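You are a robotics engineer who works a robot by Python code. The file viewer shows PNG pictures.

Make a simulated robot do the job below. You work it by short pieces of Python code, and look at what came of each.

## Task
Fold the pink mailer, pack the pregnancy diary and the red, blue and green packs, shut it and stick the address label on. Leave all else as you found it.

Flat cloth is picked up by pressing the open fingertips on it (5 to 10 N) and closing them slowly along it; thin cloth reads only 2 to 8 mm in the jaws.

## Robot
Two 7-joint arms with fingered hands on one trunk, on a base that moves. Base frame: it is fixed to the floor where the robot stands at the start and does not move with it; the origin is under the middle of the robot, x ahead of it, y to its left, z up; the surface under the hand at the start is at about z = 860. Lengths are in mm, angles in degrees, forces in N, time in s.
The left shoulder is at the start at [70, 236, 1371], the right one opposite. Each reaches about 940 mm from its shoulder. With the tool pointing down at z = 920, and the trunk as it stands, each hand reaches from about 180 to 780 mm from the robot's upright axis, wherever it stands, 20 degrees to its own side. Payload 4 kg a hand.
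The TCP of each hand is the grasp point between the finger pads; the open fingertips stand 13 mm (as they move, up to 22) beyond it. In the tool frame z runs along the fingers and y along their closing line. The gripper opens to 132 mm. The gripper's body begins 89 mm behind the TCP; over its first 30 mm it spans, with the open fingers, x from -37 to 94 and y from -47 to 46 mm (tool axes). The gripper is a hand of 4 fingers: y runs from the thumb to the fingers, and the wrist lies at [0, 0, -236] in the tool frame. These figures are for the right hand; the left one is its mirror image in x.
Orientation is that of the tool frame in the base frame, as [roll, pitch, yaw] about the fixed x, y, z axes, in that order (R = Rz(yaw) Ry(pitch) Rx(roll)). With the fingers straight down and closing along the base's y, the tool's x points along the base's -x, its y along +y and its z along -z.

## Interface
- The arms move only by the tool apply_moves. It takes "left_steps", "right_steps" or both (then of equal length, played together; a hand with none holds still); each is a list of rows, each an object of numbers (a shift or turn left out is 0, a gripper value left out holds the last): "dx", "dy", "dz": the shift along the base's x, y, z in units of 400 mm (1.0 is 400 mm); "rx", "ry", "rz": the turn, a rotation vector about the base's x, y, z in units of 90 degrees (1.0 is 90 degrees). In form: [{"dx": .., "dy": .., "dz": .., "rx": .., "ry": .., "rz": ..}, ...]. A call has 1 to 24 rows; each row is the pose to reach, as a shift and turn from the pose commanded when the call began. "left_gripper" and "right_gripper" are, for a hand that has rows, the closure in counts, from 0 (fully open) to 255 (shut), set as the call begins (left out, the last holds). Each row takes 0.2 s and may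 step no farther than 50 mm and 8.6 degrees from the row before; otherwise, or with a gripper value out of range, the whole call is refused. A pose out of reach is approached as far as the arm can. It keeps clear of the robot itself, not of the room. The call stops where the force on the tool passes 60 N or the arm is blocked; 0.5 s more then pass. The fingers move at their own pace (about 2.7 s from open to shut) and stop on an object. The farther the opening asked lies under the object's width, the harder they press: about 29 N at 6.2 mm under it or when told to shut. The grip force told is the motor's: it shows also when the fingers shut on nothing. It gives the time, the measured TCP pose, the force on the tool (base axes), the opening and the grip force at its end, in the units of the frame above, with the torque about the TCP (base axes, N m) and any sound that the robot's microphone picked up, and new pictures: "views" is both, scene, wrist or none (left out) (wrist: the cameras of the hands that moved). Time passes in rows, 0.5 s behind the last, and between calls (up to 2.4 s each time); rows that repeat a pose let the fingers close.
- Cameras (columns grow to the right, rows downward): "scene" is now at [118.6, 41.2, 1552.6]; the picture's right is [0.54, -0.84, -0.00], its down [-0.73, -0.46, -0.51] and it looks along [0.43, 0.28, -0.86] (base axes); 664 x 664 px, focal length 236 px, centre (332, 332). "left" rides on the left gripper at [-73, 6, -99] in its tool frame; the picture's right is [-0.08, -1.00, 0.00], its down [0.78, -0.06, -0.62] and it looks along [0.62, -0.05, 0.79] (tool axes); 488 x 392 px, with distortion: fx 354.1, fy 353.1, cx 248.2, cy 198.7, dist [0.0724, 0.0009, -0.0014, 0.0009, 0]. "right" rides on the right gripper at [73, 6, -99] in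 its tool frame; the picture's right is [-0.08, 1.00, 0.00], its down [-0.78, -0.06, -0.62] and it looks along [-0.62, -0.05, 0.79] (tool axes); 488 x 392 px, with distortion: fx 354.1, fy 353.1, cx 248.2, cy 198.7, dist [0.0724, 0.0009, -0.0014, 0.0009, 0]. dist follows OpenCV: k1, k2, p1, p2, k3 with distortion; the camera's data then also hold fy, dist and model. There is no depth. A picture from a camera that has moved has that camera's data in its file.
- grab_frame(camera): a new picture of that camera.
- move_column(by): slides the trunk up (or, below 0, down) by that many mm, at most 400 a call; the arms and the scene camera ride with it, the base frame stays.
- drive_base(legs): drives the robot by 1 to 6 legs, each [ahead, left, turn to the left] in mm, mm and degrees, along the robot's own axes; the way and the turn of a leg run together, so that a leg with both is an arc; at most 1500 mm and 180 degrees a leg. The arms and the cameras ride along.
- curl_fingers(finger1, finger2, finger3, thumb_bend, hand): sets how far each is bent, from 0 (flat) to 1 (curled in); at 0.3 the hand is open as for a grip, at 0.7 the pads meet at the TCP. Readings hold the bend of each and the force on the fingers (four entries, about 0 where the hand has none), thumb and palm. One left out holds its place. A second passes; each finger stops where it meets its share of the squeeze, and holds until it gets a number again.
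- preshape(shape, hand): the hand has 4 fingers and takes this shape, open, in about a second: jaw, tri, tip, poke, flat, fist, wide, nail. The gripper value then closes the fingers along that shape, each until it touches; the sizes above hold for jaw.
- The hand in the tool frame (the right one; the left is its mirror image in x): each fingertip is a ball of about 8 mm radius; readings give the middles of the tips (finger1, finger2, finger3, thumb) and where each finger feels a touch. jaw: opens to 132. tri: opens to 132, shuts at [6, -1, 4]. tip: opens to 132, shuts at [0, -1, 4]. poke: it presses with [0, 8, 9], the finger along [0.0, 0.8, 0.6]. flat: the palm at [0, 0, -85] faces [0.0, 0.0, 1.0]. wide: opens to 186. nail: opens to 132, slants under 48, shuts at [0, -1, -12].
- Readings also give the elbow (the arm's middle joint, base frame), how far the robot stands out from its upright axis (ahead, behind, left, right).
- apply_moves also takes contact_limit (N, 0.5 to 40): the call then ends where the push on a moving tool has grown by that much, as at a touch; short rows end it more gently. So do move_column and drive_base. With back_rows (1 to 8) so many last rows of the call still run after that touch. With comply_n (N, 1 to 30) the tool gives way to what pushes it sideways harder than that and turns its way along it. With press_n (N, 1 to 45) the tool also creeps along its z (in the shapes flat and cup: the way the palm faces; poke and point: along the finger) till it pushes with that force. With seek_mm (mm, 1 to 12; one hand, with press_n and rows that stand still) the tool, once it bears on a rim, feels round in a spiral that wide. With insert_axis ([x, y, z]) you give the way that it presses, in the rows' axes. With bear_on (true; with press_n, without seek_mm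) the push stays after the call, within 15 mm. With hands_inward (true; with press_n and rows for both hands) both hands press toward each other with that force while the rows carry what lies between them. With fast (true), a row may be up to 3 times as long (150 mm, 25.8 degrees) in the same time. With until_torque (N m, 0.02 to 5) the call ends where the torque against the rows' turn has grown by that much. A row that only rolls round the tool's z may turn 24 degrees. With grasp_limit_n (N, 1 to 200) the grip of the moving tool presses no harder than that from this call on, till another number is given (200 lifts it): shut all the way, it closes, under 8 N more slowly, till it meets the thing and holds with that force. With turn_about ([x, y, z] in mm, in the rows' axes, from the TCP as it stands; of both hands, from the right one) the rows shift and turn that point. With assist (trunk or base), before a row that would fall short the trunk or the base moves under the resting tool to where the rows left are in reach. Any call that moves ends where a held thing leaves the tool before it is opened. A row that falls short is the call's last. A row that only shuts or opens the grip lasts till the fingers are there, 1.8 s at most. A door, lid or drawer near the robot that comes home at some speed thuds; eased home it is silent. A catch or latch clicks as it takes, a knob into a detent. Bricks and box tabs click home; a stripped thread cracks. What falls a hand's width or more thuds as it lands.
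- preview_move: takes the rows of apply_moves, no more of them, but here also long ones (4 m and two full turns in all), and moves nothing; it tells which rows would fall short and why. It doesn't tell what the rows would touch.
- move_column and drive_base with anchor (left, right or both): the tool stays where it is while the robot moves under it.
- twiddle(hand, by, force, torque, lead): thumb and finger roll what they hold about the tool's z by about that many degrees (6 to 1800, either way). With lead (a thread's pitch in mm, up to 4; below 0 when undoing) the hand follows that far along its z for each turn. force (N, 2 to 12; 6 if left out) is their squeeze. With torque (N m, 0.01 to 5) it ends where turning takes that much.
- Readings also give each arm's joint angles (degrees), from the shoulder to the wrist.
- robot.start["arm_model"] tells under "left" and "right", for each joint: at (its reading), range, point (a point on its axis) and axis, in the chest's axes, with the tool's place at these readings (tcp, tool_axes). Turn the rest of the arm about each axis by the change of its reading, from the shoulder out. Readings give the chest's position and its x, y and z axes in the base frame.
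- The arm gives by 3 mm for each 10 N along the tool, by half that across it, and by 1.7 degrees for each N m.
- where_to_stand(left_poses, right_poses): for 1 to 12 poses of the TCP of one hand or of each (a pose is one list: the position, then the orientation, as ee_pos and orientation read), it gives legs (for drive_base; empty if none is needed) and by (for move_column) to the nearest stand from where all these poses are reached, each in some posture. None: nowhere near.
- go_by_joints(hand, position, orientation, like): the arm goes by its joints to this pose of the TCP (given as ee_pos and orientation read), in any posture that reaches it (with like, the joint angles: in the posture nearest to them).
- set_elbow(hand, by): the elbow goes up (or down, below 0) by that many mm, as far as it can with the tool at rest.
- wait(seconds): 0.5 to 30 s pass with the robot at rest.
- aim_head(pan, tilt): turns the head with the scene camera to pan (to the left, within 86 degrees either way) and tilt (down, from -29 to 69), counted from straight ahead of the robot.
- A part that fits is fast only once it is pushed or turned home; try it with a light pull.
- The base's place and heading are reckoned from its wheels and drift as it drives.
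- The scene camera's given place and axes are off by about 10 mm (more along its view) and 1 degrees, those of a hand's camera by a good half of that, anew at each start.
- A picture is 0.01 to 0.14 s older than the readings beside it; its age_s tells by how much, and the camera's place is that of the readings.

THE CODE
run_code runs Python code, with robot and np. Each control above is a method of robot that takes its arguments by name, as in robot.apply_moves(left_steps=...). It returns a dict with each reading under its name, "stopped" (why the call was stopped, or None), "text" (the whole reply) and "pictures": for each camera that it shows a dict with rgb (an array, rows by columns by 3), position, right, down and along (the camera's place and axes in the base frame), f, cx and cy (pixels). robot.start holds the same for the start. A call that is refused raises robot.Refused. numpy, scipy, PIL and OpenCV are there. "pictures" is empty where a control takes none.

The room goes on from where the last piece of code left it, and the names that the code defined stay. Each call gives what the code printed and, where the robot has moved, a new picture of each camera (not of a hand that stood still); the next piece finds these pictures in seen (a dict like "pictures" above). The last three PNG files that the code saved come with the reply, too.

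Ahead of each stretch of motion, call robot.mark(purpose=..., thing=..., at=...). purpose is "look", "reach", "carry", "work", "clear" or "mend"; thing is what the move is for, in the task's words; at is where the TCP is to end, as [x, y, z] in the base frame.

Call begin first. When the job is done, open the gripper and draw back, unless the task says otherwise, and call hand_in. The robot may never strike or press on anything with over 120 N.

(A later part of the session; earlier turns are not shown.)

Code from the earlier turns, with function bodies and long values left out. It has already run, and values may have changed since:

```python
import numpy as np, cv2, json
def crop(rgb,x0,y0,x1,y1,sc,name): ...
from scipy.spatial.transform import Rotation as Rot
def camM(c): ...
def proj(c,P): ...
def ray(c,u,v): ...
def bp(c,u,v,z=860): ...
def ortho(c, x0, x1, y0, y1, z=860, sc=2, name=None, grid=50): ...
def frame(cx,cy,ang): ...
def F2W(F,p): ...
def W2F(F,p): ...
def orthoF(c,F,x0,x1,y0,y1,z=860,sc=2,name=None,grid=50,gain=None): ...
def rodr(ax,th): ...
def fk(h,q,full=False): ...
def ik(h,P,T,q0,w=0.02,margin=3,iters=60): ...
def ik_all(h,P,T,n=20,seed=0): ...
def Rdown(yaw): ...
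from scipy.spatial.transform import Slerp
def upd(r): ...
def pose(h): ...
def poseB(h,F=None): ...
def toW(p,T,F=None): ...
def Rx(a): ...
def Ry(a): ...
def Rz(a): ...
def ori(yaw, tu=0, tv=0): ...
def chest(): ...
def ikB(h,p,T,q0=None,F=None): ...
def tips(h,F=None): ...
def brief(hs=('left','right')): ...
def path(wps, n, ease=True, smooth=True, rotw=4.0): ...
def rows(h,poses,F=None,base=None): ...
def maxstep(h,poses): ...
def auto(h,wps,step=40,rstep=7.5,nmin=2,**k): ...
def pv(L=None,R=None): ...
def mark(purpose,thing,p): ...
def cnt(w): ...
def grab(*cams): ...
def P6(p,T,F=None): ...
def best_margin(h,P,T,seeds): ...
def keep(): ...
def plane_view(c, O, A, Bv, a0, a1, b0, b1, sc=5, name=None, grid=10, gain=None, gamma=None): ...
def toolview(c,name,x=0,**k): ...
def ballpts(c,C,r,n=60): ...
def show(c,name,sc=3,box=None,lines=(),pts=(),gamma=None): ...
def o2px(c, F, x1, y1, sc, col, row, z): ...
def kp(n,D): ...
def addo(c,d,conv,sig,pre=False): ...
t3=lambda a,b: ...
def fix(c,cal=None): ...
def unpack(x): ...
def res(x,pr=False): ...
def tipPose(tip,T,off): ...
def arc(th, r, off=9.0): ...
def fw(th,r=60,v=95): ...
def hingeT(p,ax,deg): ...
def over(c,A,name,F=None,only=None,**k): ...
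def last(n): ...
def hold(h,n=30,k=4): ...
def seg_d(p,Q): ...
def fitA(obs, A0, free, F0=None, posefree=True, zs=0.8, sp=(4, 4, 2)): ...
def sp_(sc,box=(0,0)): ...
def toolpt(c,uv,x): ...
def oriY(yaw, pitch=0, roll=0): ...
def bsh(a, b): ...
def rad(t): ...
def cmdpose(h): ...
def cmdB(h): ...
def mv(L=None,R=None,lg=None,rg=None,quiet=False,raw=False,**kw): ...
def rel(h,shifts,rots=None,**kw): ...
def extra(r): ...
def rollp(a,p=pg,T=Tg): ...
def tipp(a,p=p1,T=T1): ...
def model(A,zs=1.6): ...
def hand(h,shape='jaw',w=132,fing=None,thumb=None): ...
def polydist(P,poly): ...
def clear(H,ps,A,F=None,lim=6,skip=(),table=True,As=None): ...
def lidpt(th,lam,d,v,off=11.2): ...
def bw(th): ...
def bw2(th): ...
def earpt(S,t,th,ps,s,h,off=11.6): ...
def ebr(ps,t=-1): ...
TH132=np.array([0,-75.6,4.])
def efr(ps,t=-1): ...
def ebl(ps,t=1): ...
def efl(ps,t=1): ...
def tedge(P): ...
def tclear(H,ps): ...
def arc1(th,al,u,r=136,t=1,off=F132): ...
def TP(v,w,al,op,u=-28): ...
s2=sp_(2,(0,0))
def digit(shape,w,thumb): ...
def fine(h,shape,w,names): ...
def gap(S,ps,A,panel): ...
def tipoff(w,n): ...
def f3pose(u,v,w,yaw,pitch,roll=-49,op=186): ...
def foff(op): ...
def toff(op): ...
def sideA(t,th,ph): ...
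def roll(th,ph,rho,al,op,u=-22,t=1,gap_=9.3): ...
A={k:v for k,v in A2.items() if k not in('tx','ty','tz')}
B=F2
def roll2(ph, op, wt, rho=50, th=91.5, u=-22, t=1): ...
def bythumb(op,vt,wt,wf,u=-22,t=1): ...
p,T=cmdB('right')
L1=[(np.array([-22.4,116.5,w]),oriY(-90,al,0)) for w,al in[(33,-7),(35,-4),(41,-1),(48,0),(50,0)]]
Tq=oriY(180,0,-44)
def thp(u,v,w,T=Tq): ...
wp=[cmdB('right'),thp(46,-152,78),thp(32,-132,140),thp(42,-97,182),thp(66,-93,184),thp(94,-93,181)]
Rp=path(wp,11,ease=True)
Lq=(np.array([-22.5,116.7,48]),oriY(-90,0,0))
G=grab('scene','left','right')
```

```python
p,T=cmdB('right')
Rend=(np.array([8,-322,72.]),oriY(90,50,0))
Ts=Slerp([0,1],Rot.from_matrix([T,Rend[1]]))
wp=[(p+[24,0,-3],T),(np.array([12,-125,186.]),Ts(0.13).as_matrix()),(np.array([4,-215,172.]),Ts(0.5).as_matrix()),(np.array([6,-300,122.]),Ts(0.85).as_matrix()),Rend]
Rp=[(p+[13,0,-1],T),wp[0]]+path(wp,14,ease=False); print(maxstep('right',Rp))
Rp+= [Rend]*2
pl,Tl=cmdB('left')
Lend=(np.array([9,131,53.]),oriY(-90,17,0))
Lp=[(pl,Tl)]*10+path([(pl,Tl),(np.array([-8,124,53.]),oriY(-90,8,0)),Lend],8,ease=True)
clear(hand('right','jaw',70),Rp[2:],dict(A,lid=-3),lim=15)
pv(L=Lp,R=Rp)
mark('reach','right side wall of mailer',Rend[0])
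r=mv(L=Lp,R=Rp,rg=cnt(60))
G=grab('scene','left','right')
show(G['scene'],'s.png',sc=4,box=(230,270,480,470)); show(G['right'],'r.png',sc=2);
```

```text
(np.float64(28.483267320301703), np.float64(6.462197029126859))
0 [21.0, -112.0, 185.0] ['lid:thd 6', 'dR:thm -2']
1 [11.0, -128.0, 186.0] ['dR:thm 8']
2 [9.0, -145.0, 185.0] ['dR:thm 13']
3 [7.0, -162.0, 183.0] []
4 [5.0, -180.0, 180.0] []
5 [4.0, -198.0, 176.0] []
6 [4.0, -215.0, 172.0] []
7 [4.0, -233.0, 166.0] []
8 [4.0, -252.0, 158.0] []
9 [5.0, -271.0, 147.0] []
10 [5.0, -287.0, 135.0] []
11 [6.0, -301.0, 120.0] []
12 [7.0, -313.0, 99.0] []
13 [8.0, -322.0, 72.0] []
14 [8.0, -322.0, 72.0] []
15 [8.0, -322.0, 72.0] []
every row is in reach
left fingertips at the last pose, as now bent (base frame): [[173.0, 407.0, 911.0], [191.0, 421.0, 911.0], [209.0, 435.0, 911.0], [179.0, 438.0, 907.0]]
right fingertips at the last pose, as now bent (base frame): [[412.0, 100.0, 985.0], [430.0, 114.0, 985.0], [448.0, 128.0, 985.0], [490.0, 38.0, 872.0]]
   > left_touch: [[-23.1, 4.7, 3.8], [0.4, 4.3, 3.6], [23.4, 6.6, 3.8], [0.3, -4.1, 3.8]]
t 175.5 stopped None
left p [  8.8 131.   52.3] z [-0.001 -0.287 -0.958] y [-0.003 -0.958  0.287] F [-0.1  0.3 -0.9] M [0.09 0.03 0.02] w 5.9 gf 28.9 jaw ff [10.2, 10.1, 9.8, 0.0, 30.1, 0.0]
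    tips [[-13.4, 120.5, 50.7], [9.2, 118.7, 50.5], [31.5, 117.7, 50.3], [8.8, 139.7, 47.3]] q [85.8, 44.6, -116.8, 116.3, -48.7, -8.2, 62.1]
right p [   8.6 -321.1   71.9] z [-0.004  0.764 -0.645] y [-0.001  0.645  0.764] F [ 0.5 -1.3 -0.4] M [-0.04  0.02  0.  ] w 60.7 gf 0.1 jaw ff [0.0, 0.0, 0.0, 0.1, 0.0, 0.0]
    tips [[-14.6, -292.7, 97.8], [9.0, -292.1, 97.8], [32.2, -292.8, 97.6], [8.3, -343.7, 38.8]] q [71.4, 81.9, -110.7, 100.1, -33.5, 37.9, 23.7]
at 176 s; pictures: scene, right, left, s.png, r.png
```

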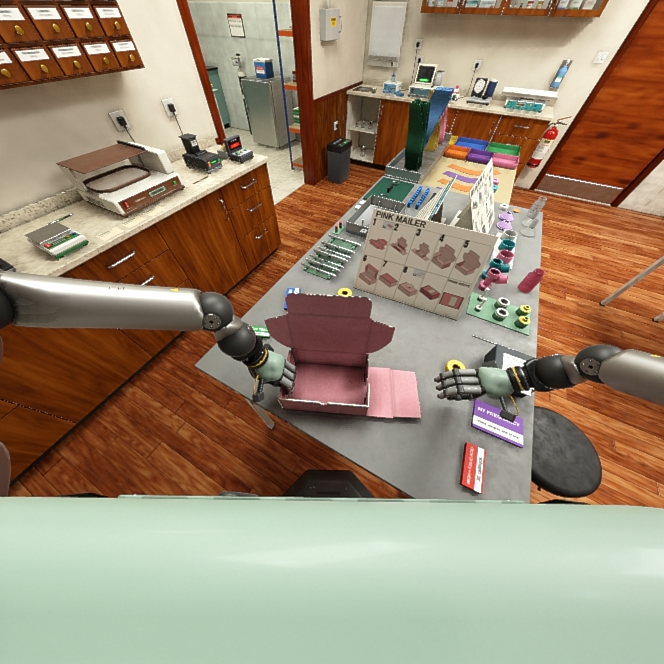

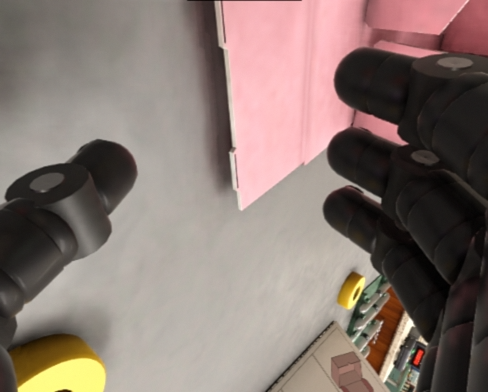

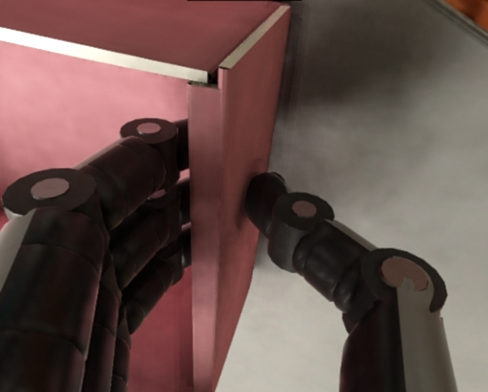

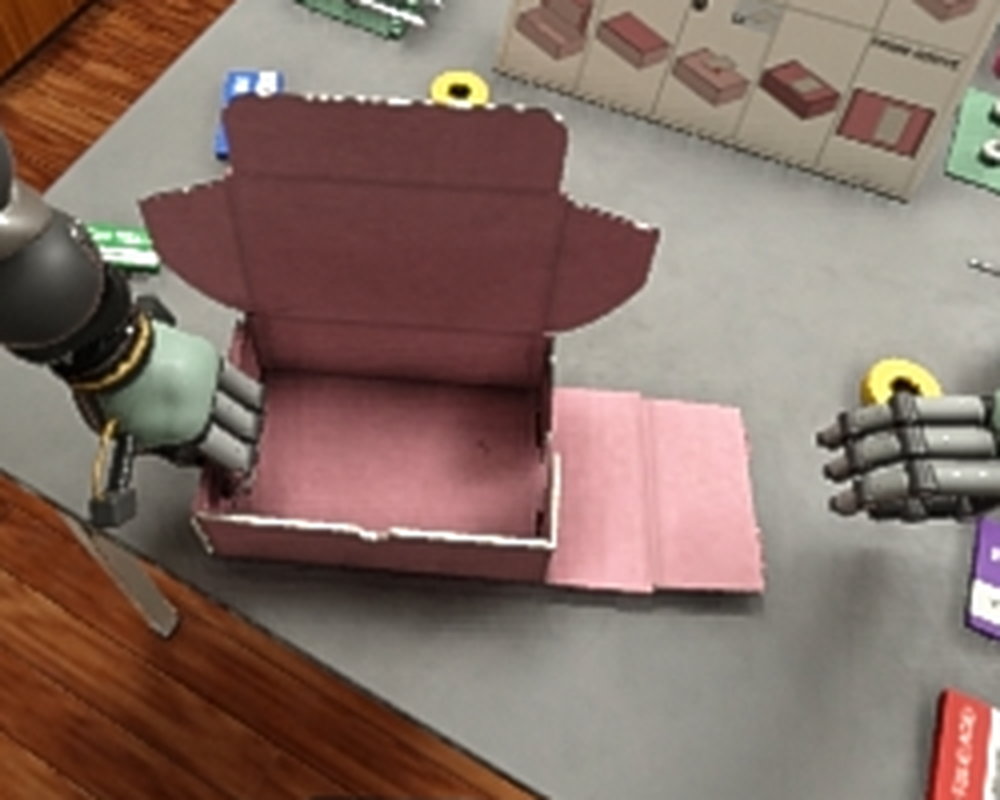

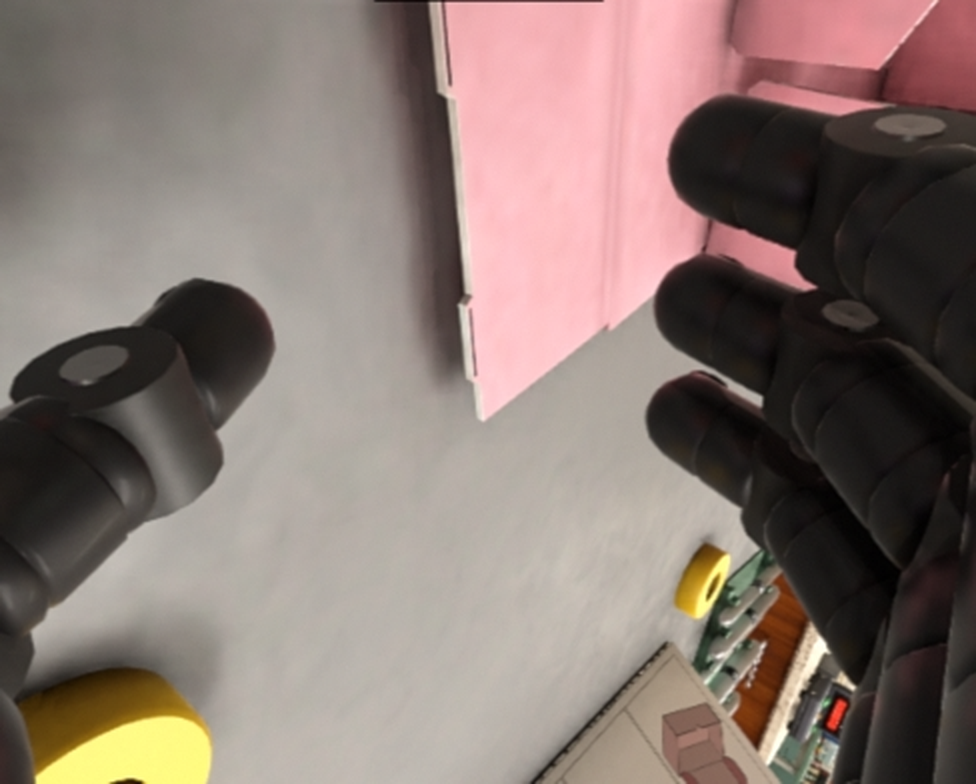

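```python
cs,cl,cr=G['scene'],G['left'],G['right']; s4=sp_(4,(230,270))
o=F2W(B,[30,2,0]); F0=frame(o[0],o[1],B['ang']); F0['o'][2]=B['o'][2]
obs=[(cs,'F',2,s4(203,517)),(cs,'F',1,s4(553,544)),(cs,'F',0,s4(547,583),0.0),(cs,'R',1,s4(652,593)),(cs,'iR',1,s4(764,591)),(cs,'iR',2,s4(739,408)),(cs,'dR',6,s4(659,231)),(cs,'dL',6,s4(139,202)),(cs,'tuck',(3,4),s4(400,101)),(cs,'L',0,s4(210,553),0.0),
     (cr,'iR',2,s2(484,420)),(cr,'R',2,s2(610,330)),(cr,'iR',(1,2),s2(458,150),1.6),
     (cl,'F',(1,2),s2(10,65)),(cl,'F',(1,2),s2(400,155)),(cl,'L',1,s2(447,137),0.0),(cl,'L',0,s2(575,12),0.0)]
A2,F2=fitA(obs,dict(A,tx=-2,ty=0,tz=8,lid=0,R=0),['lid','R','tx','ty','tz','dR','dL'],F0=F0,sp=(8,8,3))
over(cs,A2,'s.png',F=F2,sc=4,box=(230,270,480,470)); over(cr,A2,'r.png',F=F2,sc=2); over(cl,A2,'l.png',F=F2,sc=2)
m=model(A2); print(m['base'].round(1),m['iR'].round(1))
```

```text
pose [-2.5  8.1 -1. ] {'lid': np.float64(-6.7), 'R': np.float64(1.1), 'tx': np.float64(-1.0), 'ty': np.float64(0.5), 'tz': np.float64(8.9), 'dR': np.float64(-3.8), 'dL': np.float64(-0.7)} res [-2.7  0.4  2.1  1.5 -1.1 -0.1  0.7 -0.7  0.6 -0.2  0.8 -0.1  2.1 -0.2
 -1.4 -0.4 -0.1  0.8  1.  -1.3  1.1 -0.4 -0.2  0.2 -0.2  2.7 -0.1  5.2
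  2.9 -0.1]
[[ -76.5 -120.4   13.4]
 [ -76.5  120.5    9. ]
 [  76.5  120.5    7.6]
 [  76.5 -120.5   12. ]
 [ -76.5 -120.4   13.4]] [[ -74.3 -200.9   16.4]
 [ -71.2 -272.9   19. ]
 [  71.4 -273.    17.7]
 [  74.3 -200.9   15. ]]
at 176 s; pictures: s.png, r.png, l.png
```

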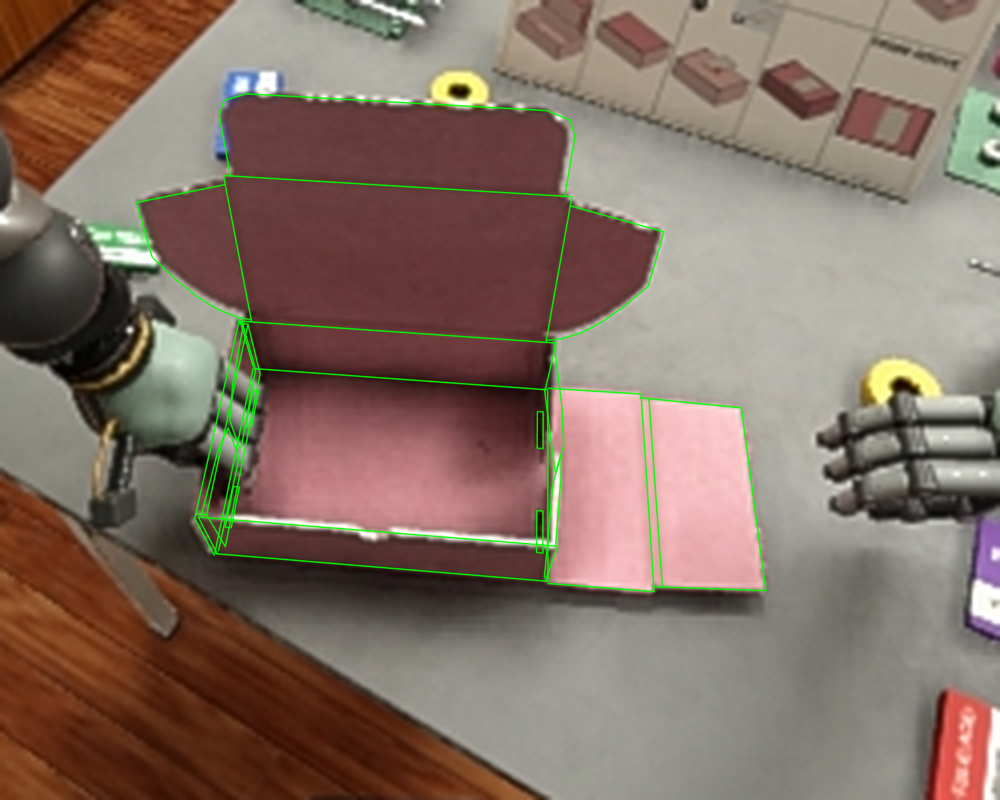

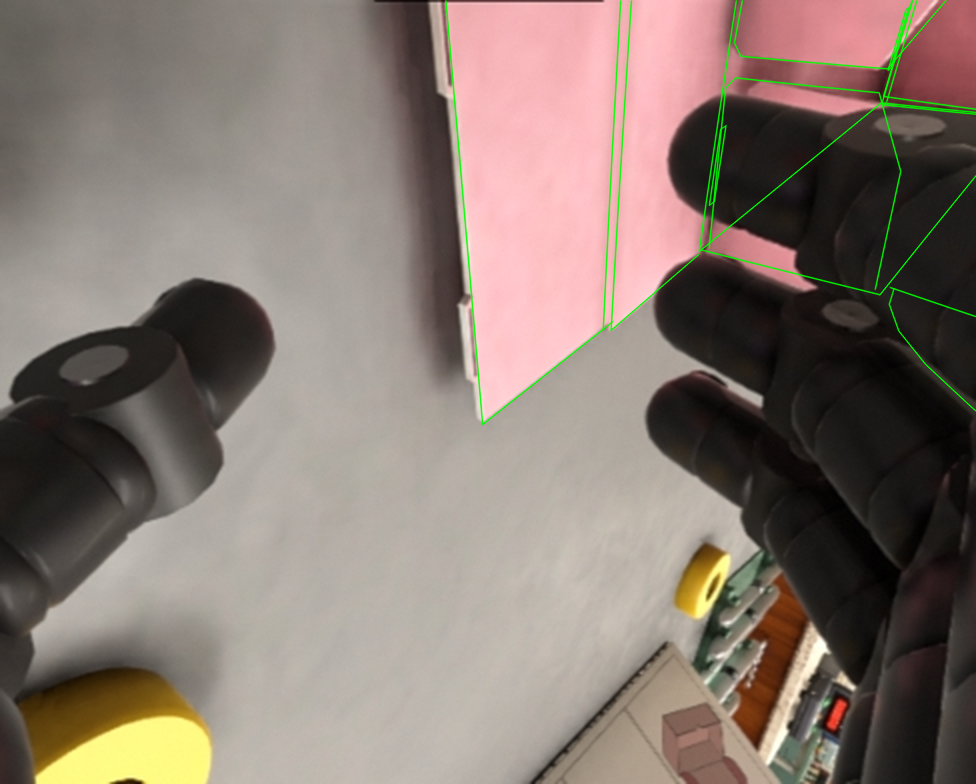

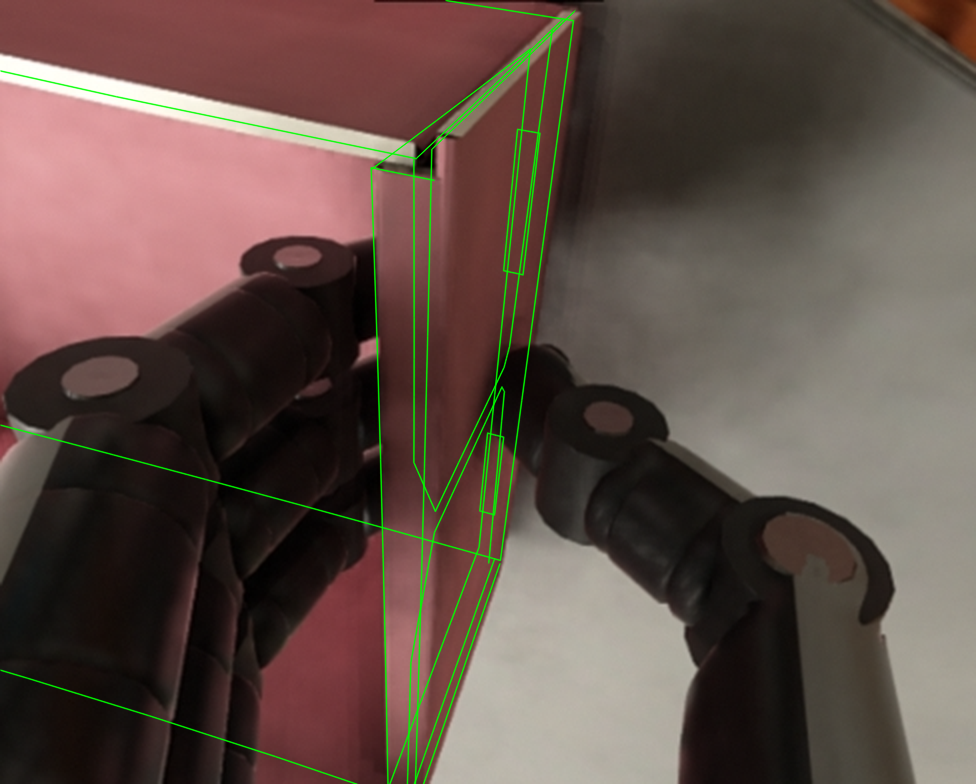

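```python
B=F2; A.update(lid=-6.7,dR=-3,dL=0,R=0)
p,T=poseB('left'); print(p)
piv=np.array([0,122.5,0]); q0=p-[0,0,6.8]-piv
def tiltL(b,al,press): return (piv+Rx(-b)@q0-[0,0,press*0.38],oriY(-90,al,0))
print(Rx(-17)@np.array([0,-394,0]))
L1=[(p-[0,0,5],oriY(-90,18,0)),tiltL(3,20,5),tiltL(7,23.5,9),tiltL(11.5,27.5,10),tiltL(15,31,10),tiltL(17,32.5,10)]
print([x[0].round(1).tolist() for x in L1])
pr,Tr=cmdB('right')
R1=path([(pr,Tr),(np.array([-22,-312,60.]),oriY(90,50,0))],6)
print(pr)
r=mv(L=L1,R=R1)
G=grab('scene','left','right')
At=dict(A,tx=-17,ty=0,tz=122.5*np.sin(np.radians(17)))
over(G['scene'],At,'s.png',sc=4,box=(230,270,480,470)); over(G['right'],At,'r.png',sc=2);
```

```text
[-20.70394913 120.60293518  52.3       ]
[   0.         -376.78407385  115.19445166]
[[-20.7, 120.6, 47.3], [-20.7, 123.0, 43.6], [-20.7, 126.2, 42.0], [-20.7, 129.7, 41.2], [-20.7, 132.4, 40.6], [-20.7, 134.0, 40.3]]
[ -13.37117353 -331.4001626    71.9       ]
   > left_touch: [[-22.5, 4.9, 4.1], [-0.3, 5.8, 3.6], [23.3, 5.4, 3.4], [-0.3, -3.4, 2.8]]
t 177.2 stopped None
left p [-19.6 132.5  43.5] z [ 0.003 -0.542 -0.841] y [-0.005 -0.841  0.542] F [-1.4 -0.1  8.7] M [-0.03  0.08 -0.01] w 6.7 gf 29.4 jaw ff [11.5, 11.0, 11.0, 0.0, 31.5, 0.0]
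    tips [[-41.8, 121.9, 44.8], [-19.2, 120.2, 45.2], [3.5, 120.9, 45.2], [-19.6, 139.5, 36.3]] q [79.4, 55.7, -116.3, 111.4, -34.7, 5.0, 44.9]
right p [ -23.5 -311.8   57.7] z [-0.003  0.767 -0.641] y [-0.001  0.641  0.767] F [0.5 0.2 1.3] M [ 0.01 -0.03 -0.03] w 60.7 gf 0.1 jaw ff [0.0, 0.0, 0.0, 0.0, 0.1, 0.1]
    tips [[-46.6, -283.5, 83.8], [-23.0, -282.9, 83.8], [0.2, -283.6, 83.6], [-23.8, -334.2, 24.5]] q [68.3, 81.2, -111.1, 102.5, -28.5, 34.5, 26.1]
at 177 s; pictures: scene, right, left, s.png, r.png
```

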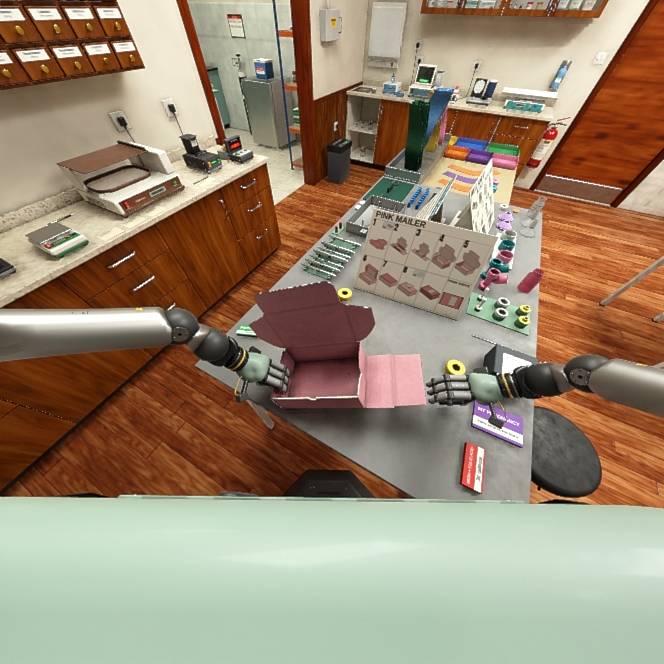

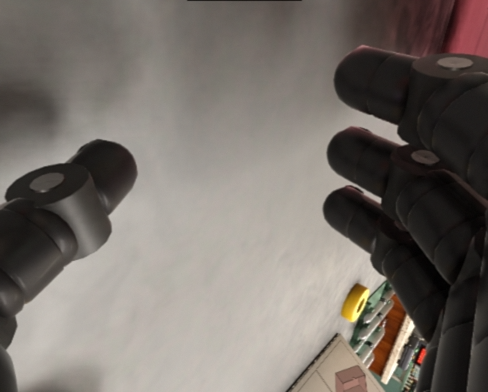

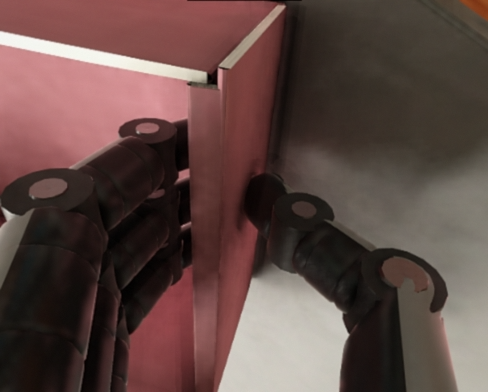

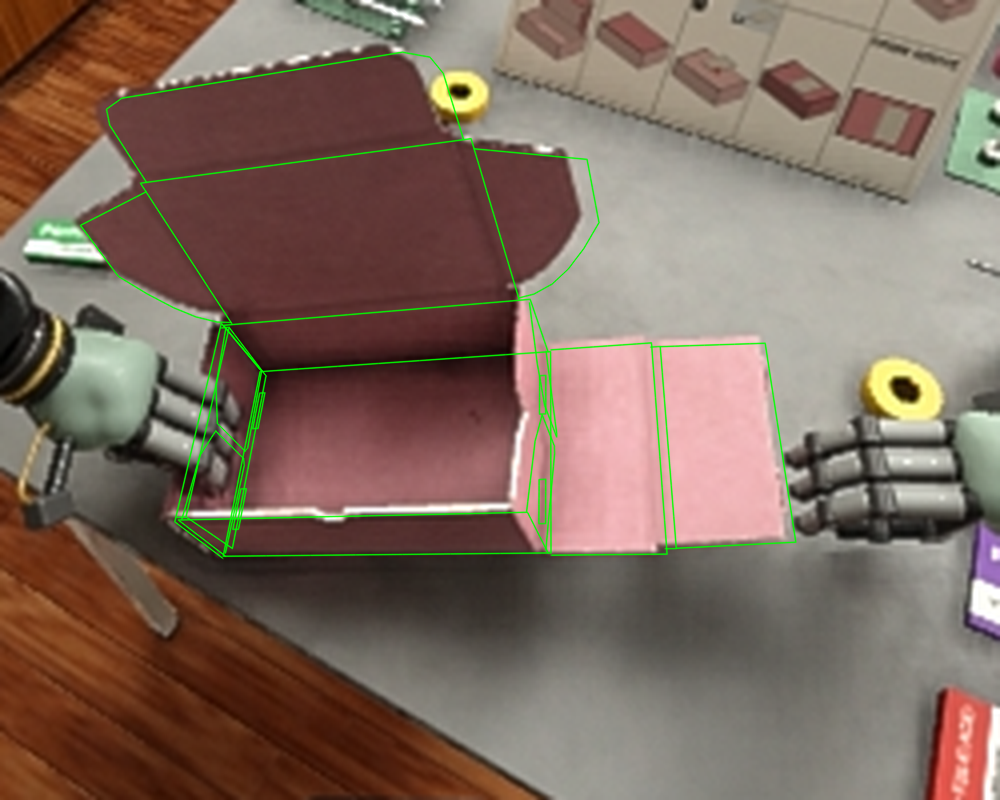

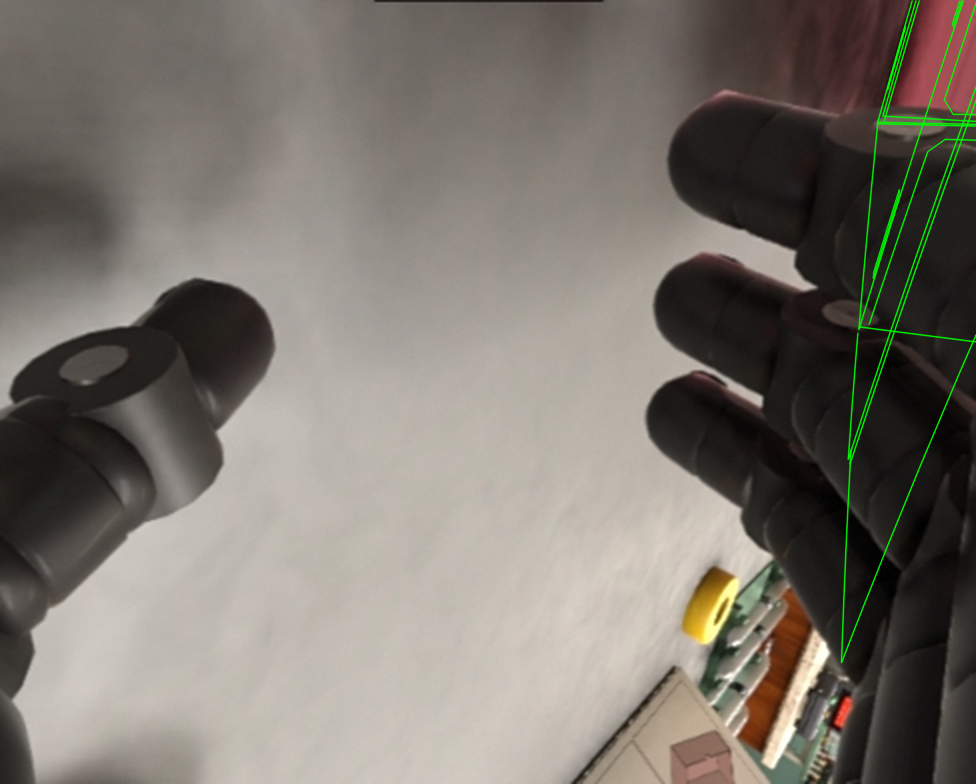

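```python
def RT(v,w,al,u=-22): return tipPose([u,v,w],oriY(90,al,0),foff(60))
Rp=[RT(-268,85,50),RT(-250,86,50),RT(-241,87,50),RT(-237,88,49),RT(-230,90,48),RT(-220,93,46),RT(-206,98,43),RT(-193,106,40),RT(-186,110,39)]
pl,Tl=cmdB('left')
Lp=[(pl,Tl),(pl,Tl),tiltL(15,30,12),tiltL(11.5,25,15),tiltL(7.5,19,18),tiltL(3.5,13,20),tiltL(0,7,22),tiltL(-1.5,2,24),tiltL(-1.5,0,24)]
print([x[0].round(1).tolist() for x in Lp],maxstep('left',Lp))
mark('work','fold right side wall of mailer up',Rp[-1][0])
r=mv(L=Lp,R=Rp)
G=grab('scene','left','right')
A.update(sideA(-1,60,8))
over(G['scene'],A,'s.png',sc=4,box=(230,270,480,470)); over(G['right'],A,'r.png',sc=2); over(G['left'],A,'l.png',sc=2);
```

```text
[[-19.3, 131.8, 40.7], [-19.3, 131.8, 40.7], [-20.7, 132.4, 39.9], [-20.7, 129.7, 39.3], [-20.7, 126.6, 38.5], [-20.7, 123.4, 37.9], [-20.7, 120.6, 37.1], [-20.7, 119.4, 36.3], [-20.7, 119.4, 36.3]] (np.float64(3.2412719449890393), np.float64(6.000000000000001))
   > left_touch: [[-22.8, 2.9, 4.0], [0.2, 3.3, 4.2], [22.8, 3.2, 4.7], [0.0, -6.0, 2.7]]
   > right_touch: [[22.3, 58.5, -10.3], -, [-23.0, 58.7, -10.1], -]
t 179.5 stopped None
left p [-19.2 119.5  44.6] z [ 0.007 -0.005 -1.   ] y [ 0.003 -1.     0.005] F [ 1.   2.3 22.3] M [-0.09  0.01  0.02] w 7.6 gf 28.8 jaw ff [11.1, 11.0, 10.9, 0.0, 32.7, 0.1]
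    tips [[-42.4, 111.6, 40.6], [-19.9, 111.0, 41.0], [3.1, 111.2, 40.7], [-18.8, 132.7, 41.0]] q [87.7, 29.5, -117.4, 113.4, -63.7, -13.2, 77.2]
right p [ -23.5 -218.4   92.6] z [ 0.01   0.628 -0.778] y [0.002 0.778 0.628] F [ 0.  -1.6 -0.8] M [-0.02  0.01 -0.01] w 60.2 gf 0.1 jaw ff [0.3, 0.2, 0.4, 0.1, 0.0, 0.0]
    tips [[-46.5, -185.4, 112.5], [-22.9, -185.0, 112.6], [0.3, -186.0, 112.8], [-23.9, -246.8, 64.4]] q [76.2, 76.4, -109.2, 120.8, -35.7, 9.3, 42.6]
at 180 s; pictures: scene, right, left, s.png, r.png, l.png
```

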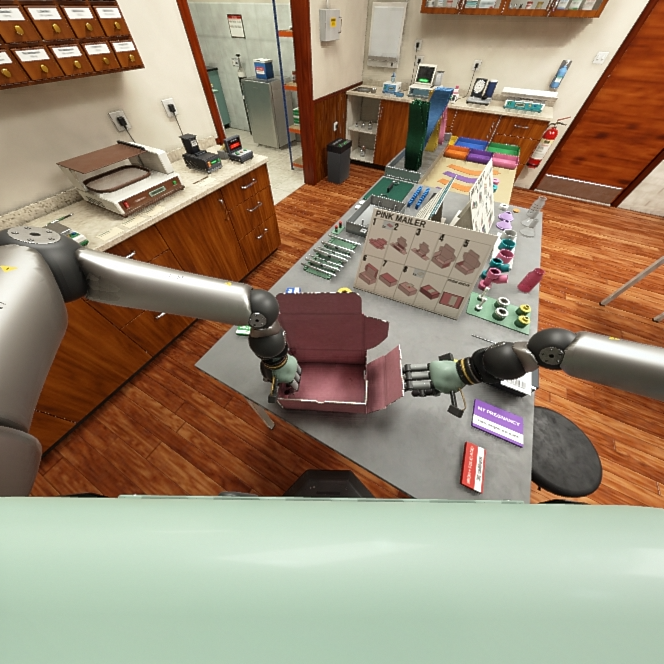

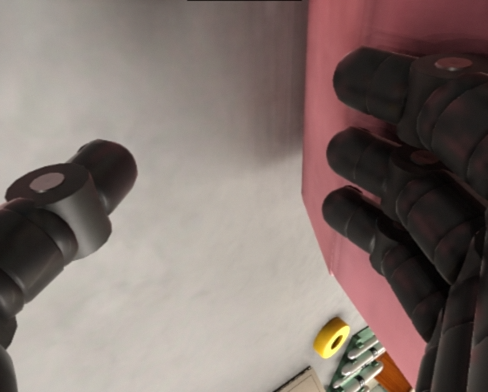

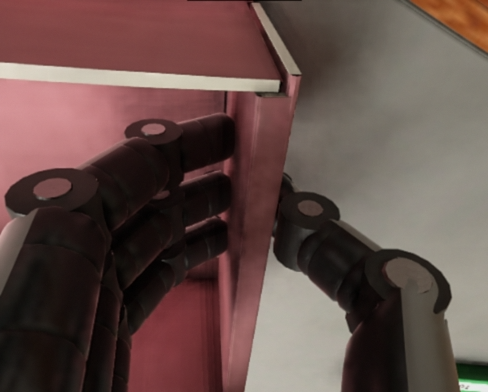

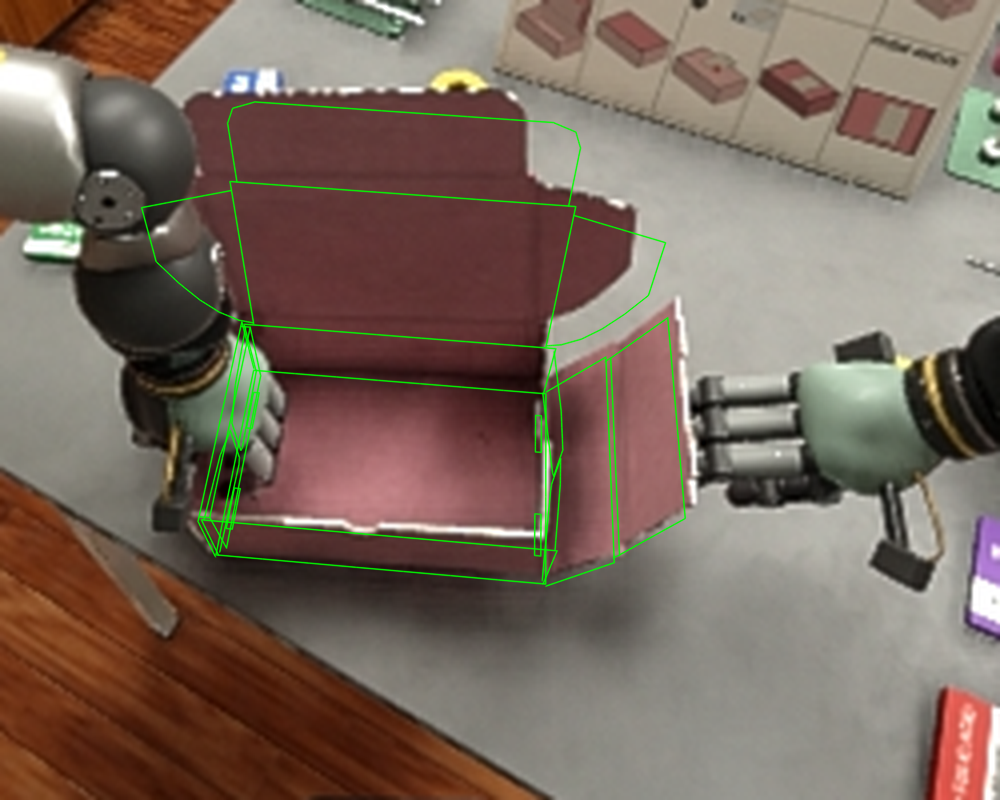

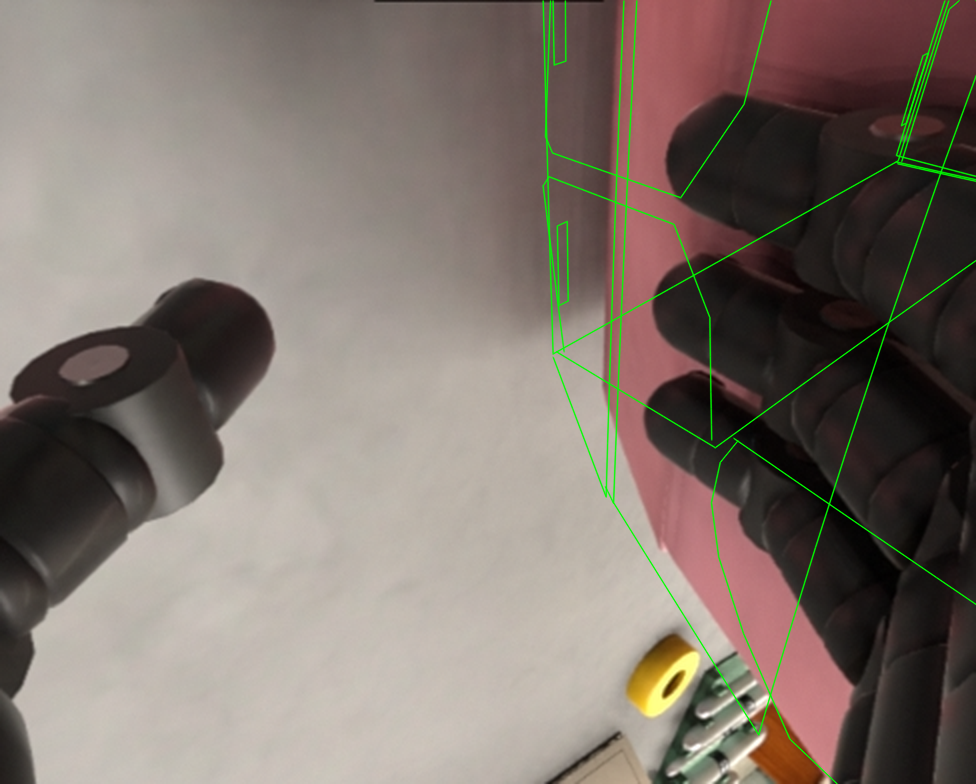

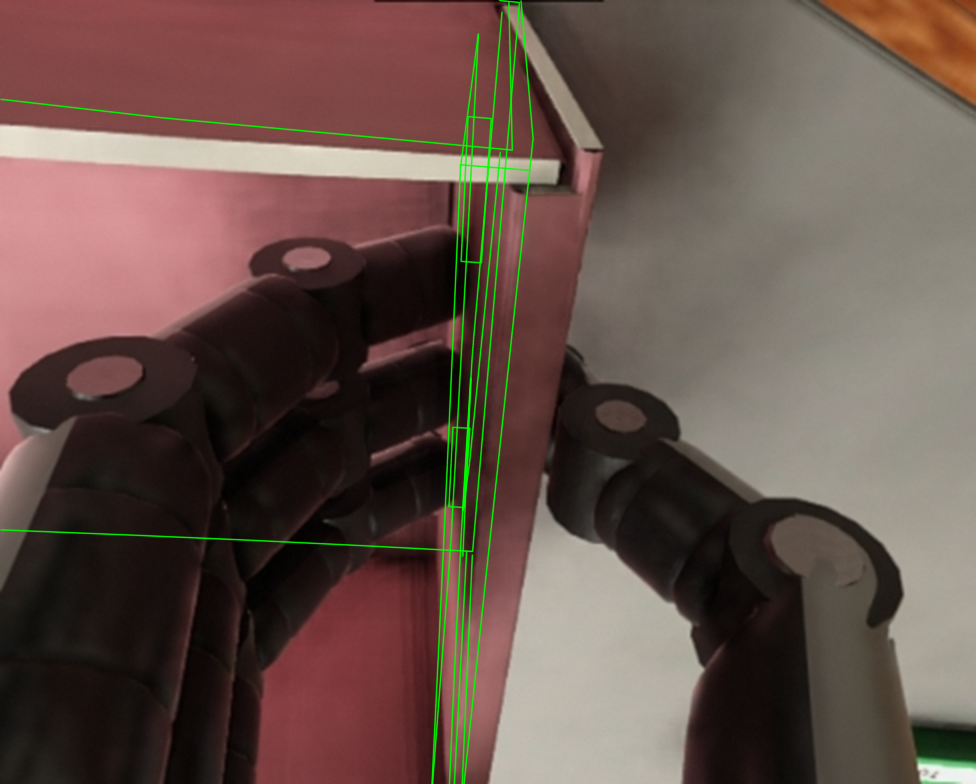

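```python
Lp=[(np.array([-20.5,v,w]),oriY(-90,al,0)) for v,w,al in[(117,36,-3),(114.8,35.5,-6),(113.5,35.2,-8),(113.5,35.2,-8)]]
Rp=[RT(-183,110,39),RT(-176,112,37),RT(-165,117,35),RT(-156,121,33)]
r=mv(L=Lp,R=Rp)
G=grab('scene','left','right')
A.update(sideA(-1,76,8))
over(G['scene'],A,'s.png',sc=4,box=(230,270,480,470)); over(G['right'],A,'r.png',sc=2); over(G['left'],A,'l.png',sc=2);
```

```text
> left_touch: [[-23.1, 3.4, 4.6], [0.1, 2.8, 4.1], [22.8, 3.3, 4.5], [0.4, -7.0, 1.6]]
   > right_touch: [-, -, [-22.5, 58.7, -8.6], -]
t 181.3 stopped None
left p [-19.5 113.8  43.6] z [ 0.001  0.137 -0.991] y [ 0.003 -0.991 -0.137] F [ 2.3  1.7 22.8] M [-0.11 -0.02 -0.03] w 7.6 gf 29.0 jaw ff [10.7, 10.8, 10.8, 0.1, 33.7, 0.1]
    tips [[-42.8, 106.6, 38.6], [-20.3, 106.0, 38.9], [2.7, 106.2, 38.4], [-19.2, 127.5, 42.0]] q [87.8, 20.5, -117.8, 109.8, -71.5, -12.3, 84.6]
right p [ -21.5 -190.6  101.8] z [-0.006  0.545 -0.839] y [0.004 0.839 0.545] F [ 0.6 -0.3  0.4] M [ 0.02  0.06 -0.02] w 60.1 gf 0.0 jaw ff [0.0, 0.1, 0.8, 0.0, 0.1, 0.1]
    tips [[-44.5, -155.9, 118.5], [-20.9, -155.4, 118.2], [2.3, -156.2, 118.2], [-22.0, -221.8, 76.6]] q [78.9, 70.8, -106.8, 124.4, -42.5, 2.2, 51.4]
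at 181 s; pictures: scene, right, left, s.png, r.png, l.png
```

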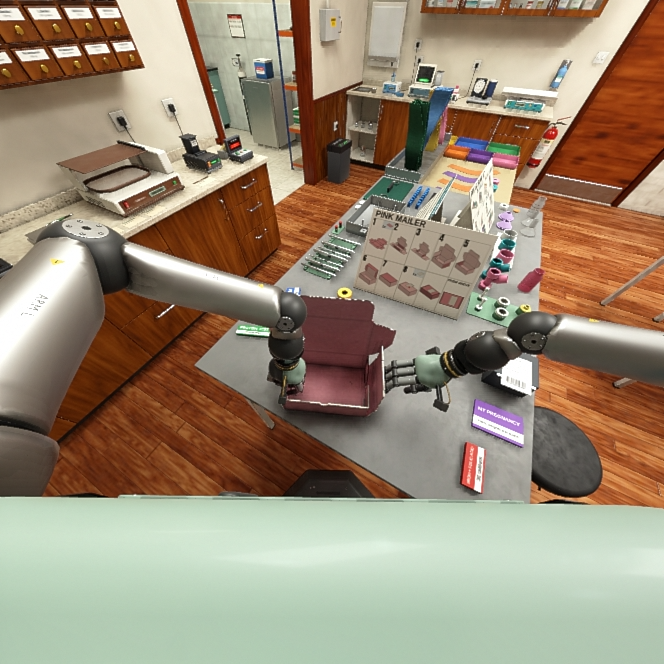

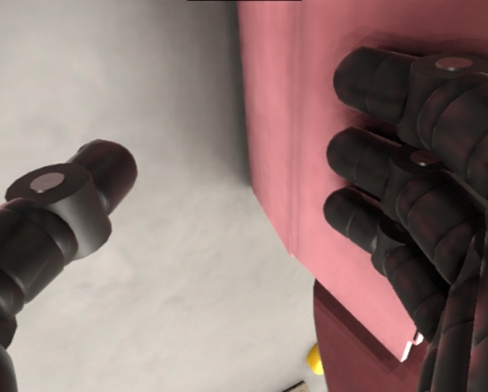

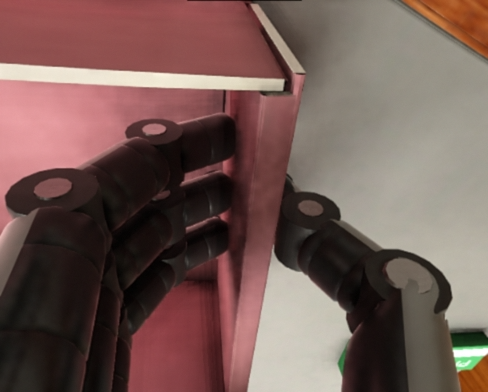

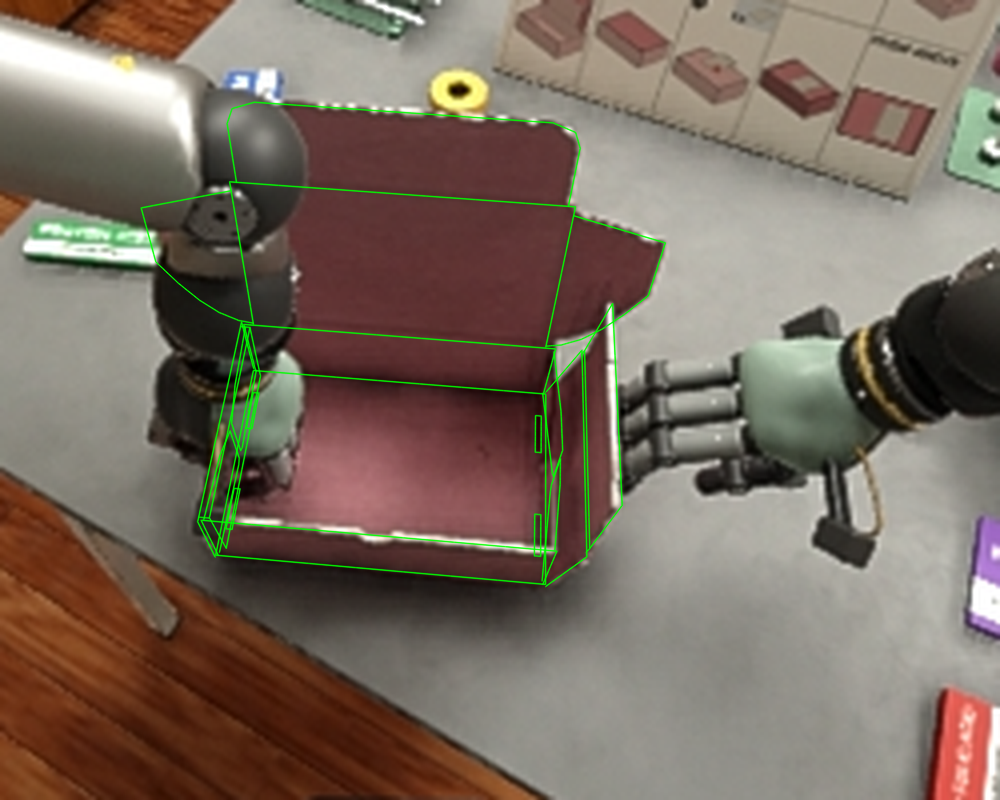

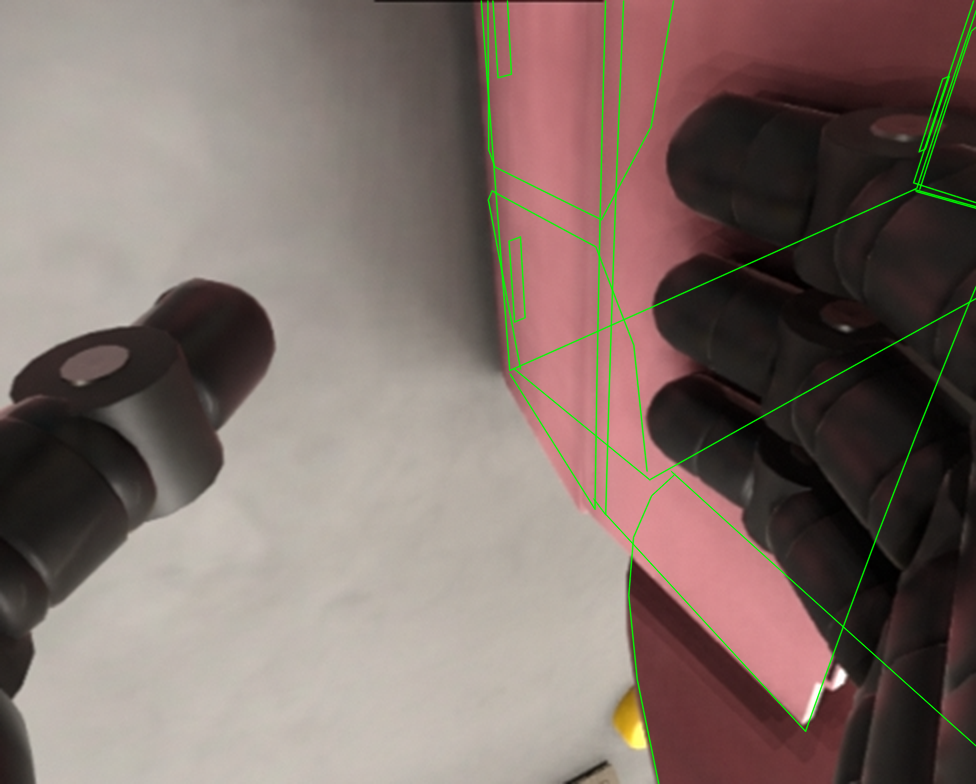

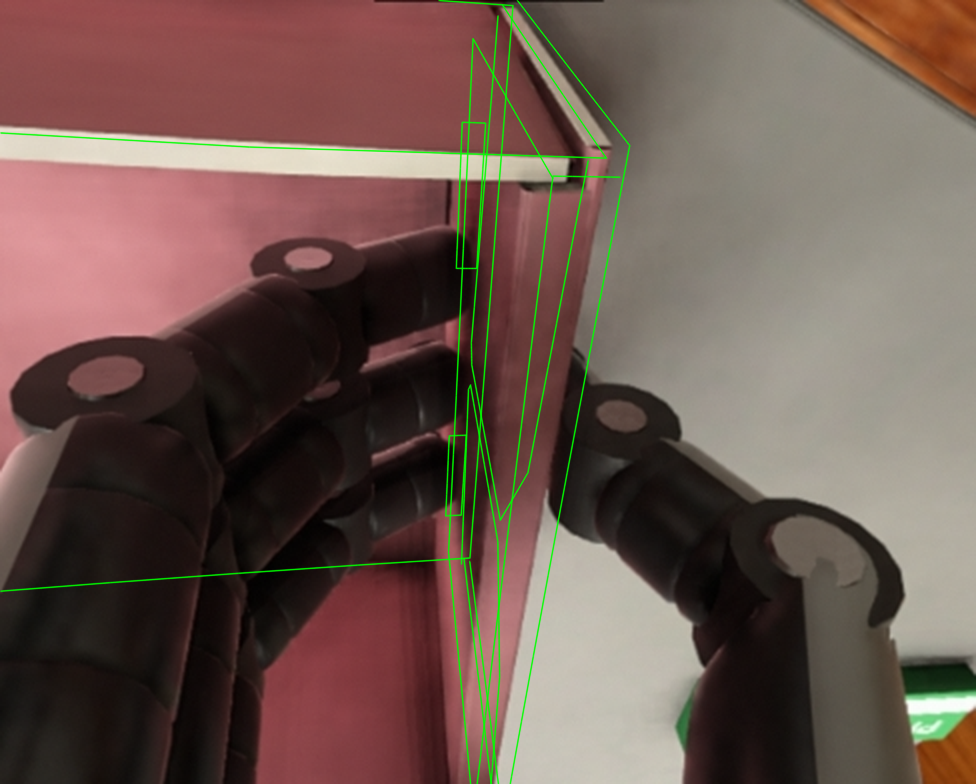

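```python
st=[(82,7,47,31,9.3),(90,12,49,28,9.3),(91,26,50,28,9.3),(91,42,50,28,9.3),(91,58,50,29,9.3),(91,73,50,29,9.3),(91,85,50,29,9.6),(91,93,51,29,9.6)]
Rp=[roll(a,b,c,d,60,t=-1,gap_=e) for a,b,c,d,e in st]
print((Rp[-1][0]+Rp[-1][1]@toff(60)).round(1))
mark('work','roll right side wall of mailer over the ears',[-22,-117,32])
r=mv(R=Rp); brief(['left'])
G=grab('scene','right')
A.update(sideA(-1,91,93))
over(G['scene'],A,'s.png',sc=4,box=(230,270,480,470)); over(G['right'],A,'r.png',sc=2);
```

```text
[ -22.  -129.6   49.5]
   > left_touch: [[-22.3, 2.5, 5.1], [0.7, 2.9, 4.1], [23.1, 3.5, 4.5], [0.3, -6.9, 2.4]]
   > right_touch: [[24.4, 39.1, 14.5], [1.8, 38.8, 13.5], -, [0.1, -32.4, 8.5]]
t 183.3 stopped None
right p [-21.2 -98.9  73.7] z [-0.001  0.488 -0.873] y [-0.001  0.873  0.488] F [ 0.7 -1.6  2.8] M [ 0.02  0.03 -0.02] w 60.8 gf 0.2 jaw ff [0.8, 0.8, 0.1, 0.1, 1.2, 0.0]
    tips [[-44.3, -63.2, 87.9], [-20.7, -62.6, 87.8], [2.0, -62.3, 88.1], [-21.5, -131.7, 50.7]] q [75.1, 52.5, -106.0, 121.9, -42.4, -10.8, 63.0]
t 183.3 stopped None
left p [-19.6 113.8  43.5] z [ 0.001  0.137 -0.991] y [ 0.003 -0.991 -0.137] F [ 1.4  1.2 22.3] M [-0.08 -0.01 -0.01] w 7.6 gf 29.4 jaw ff [10.8, 10.9, 10.7, 0.1, 33.5, 0.0]
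    tips [[-42.9, 106.5, 38.5], [-20.4, 105.9, 38.8], [2.6, 106.2, 38.3], [-19.2, 127.4, 41.9]] q [87.6, 20.4, -117.9, 109.6, -71.4, -12.5, 84.5]
at 183 s; pictures: scene, right, s.png, r.png
```

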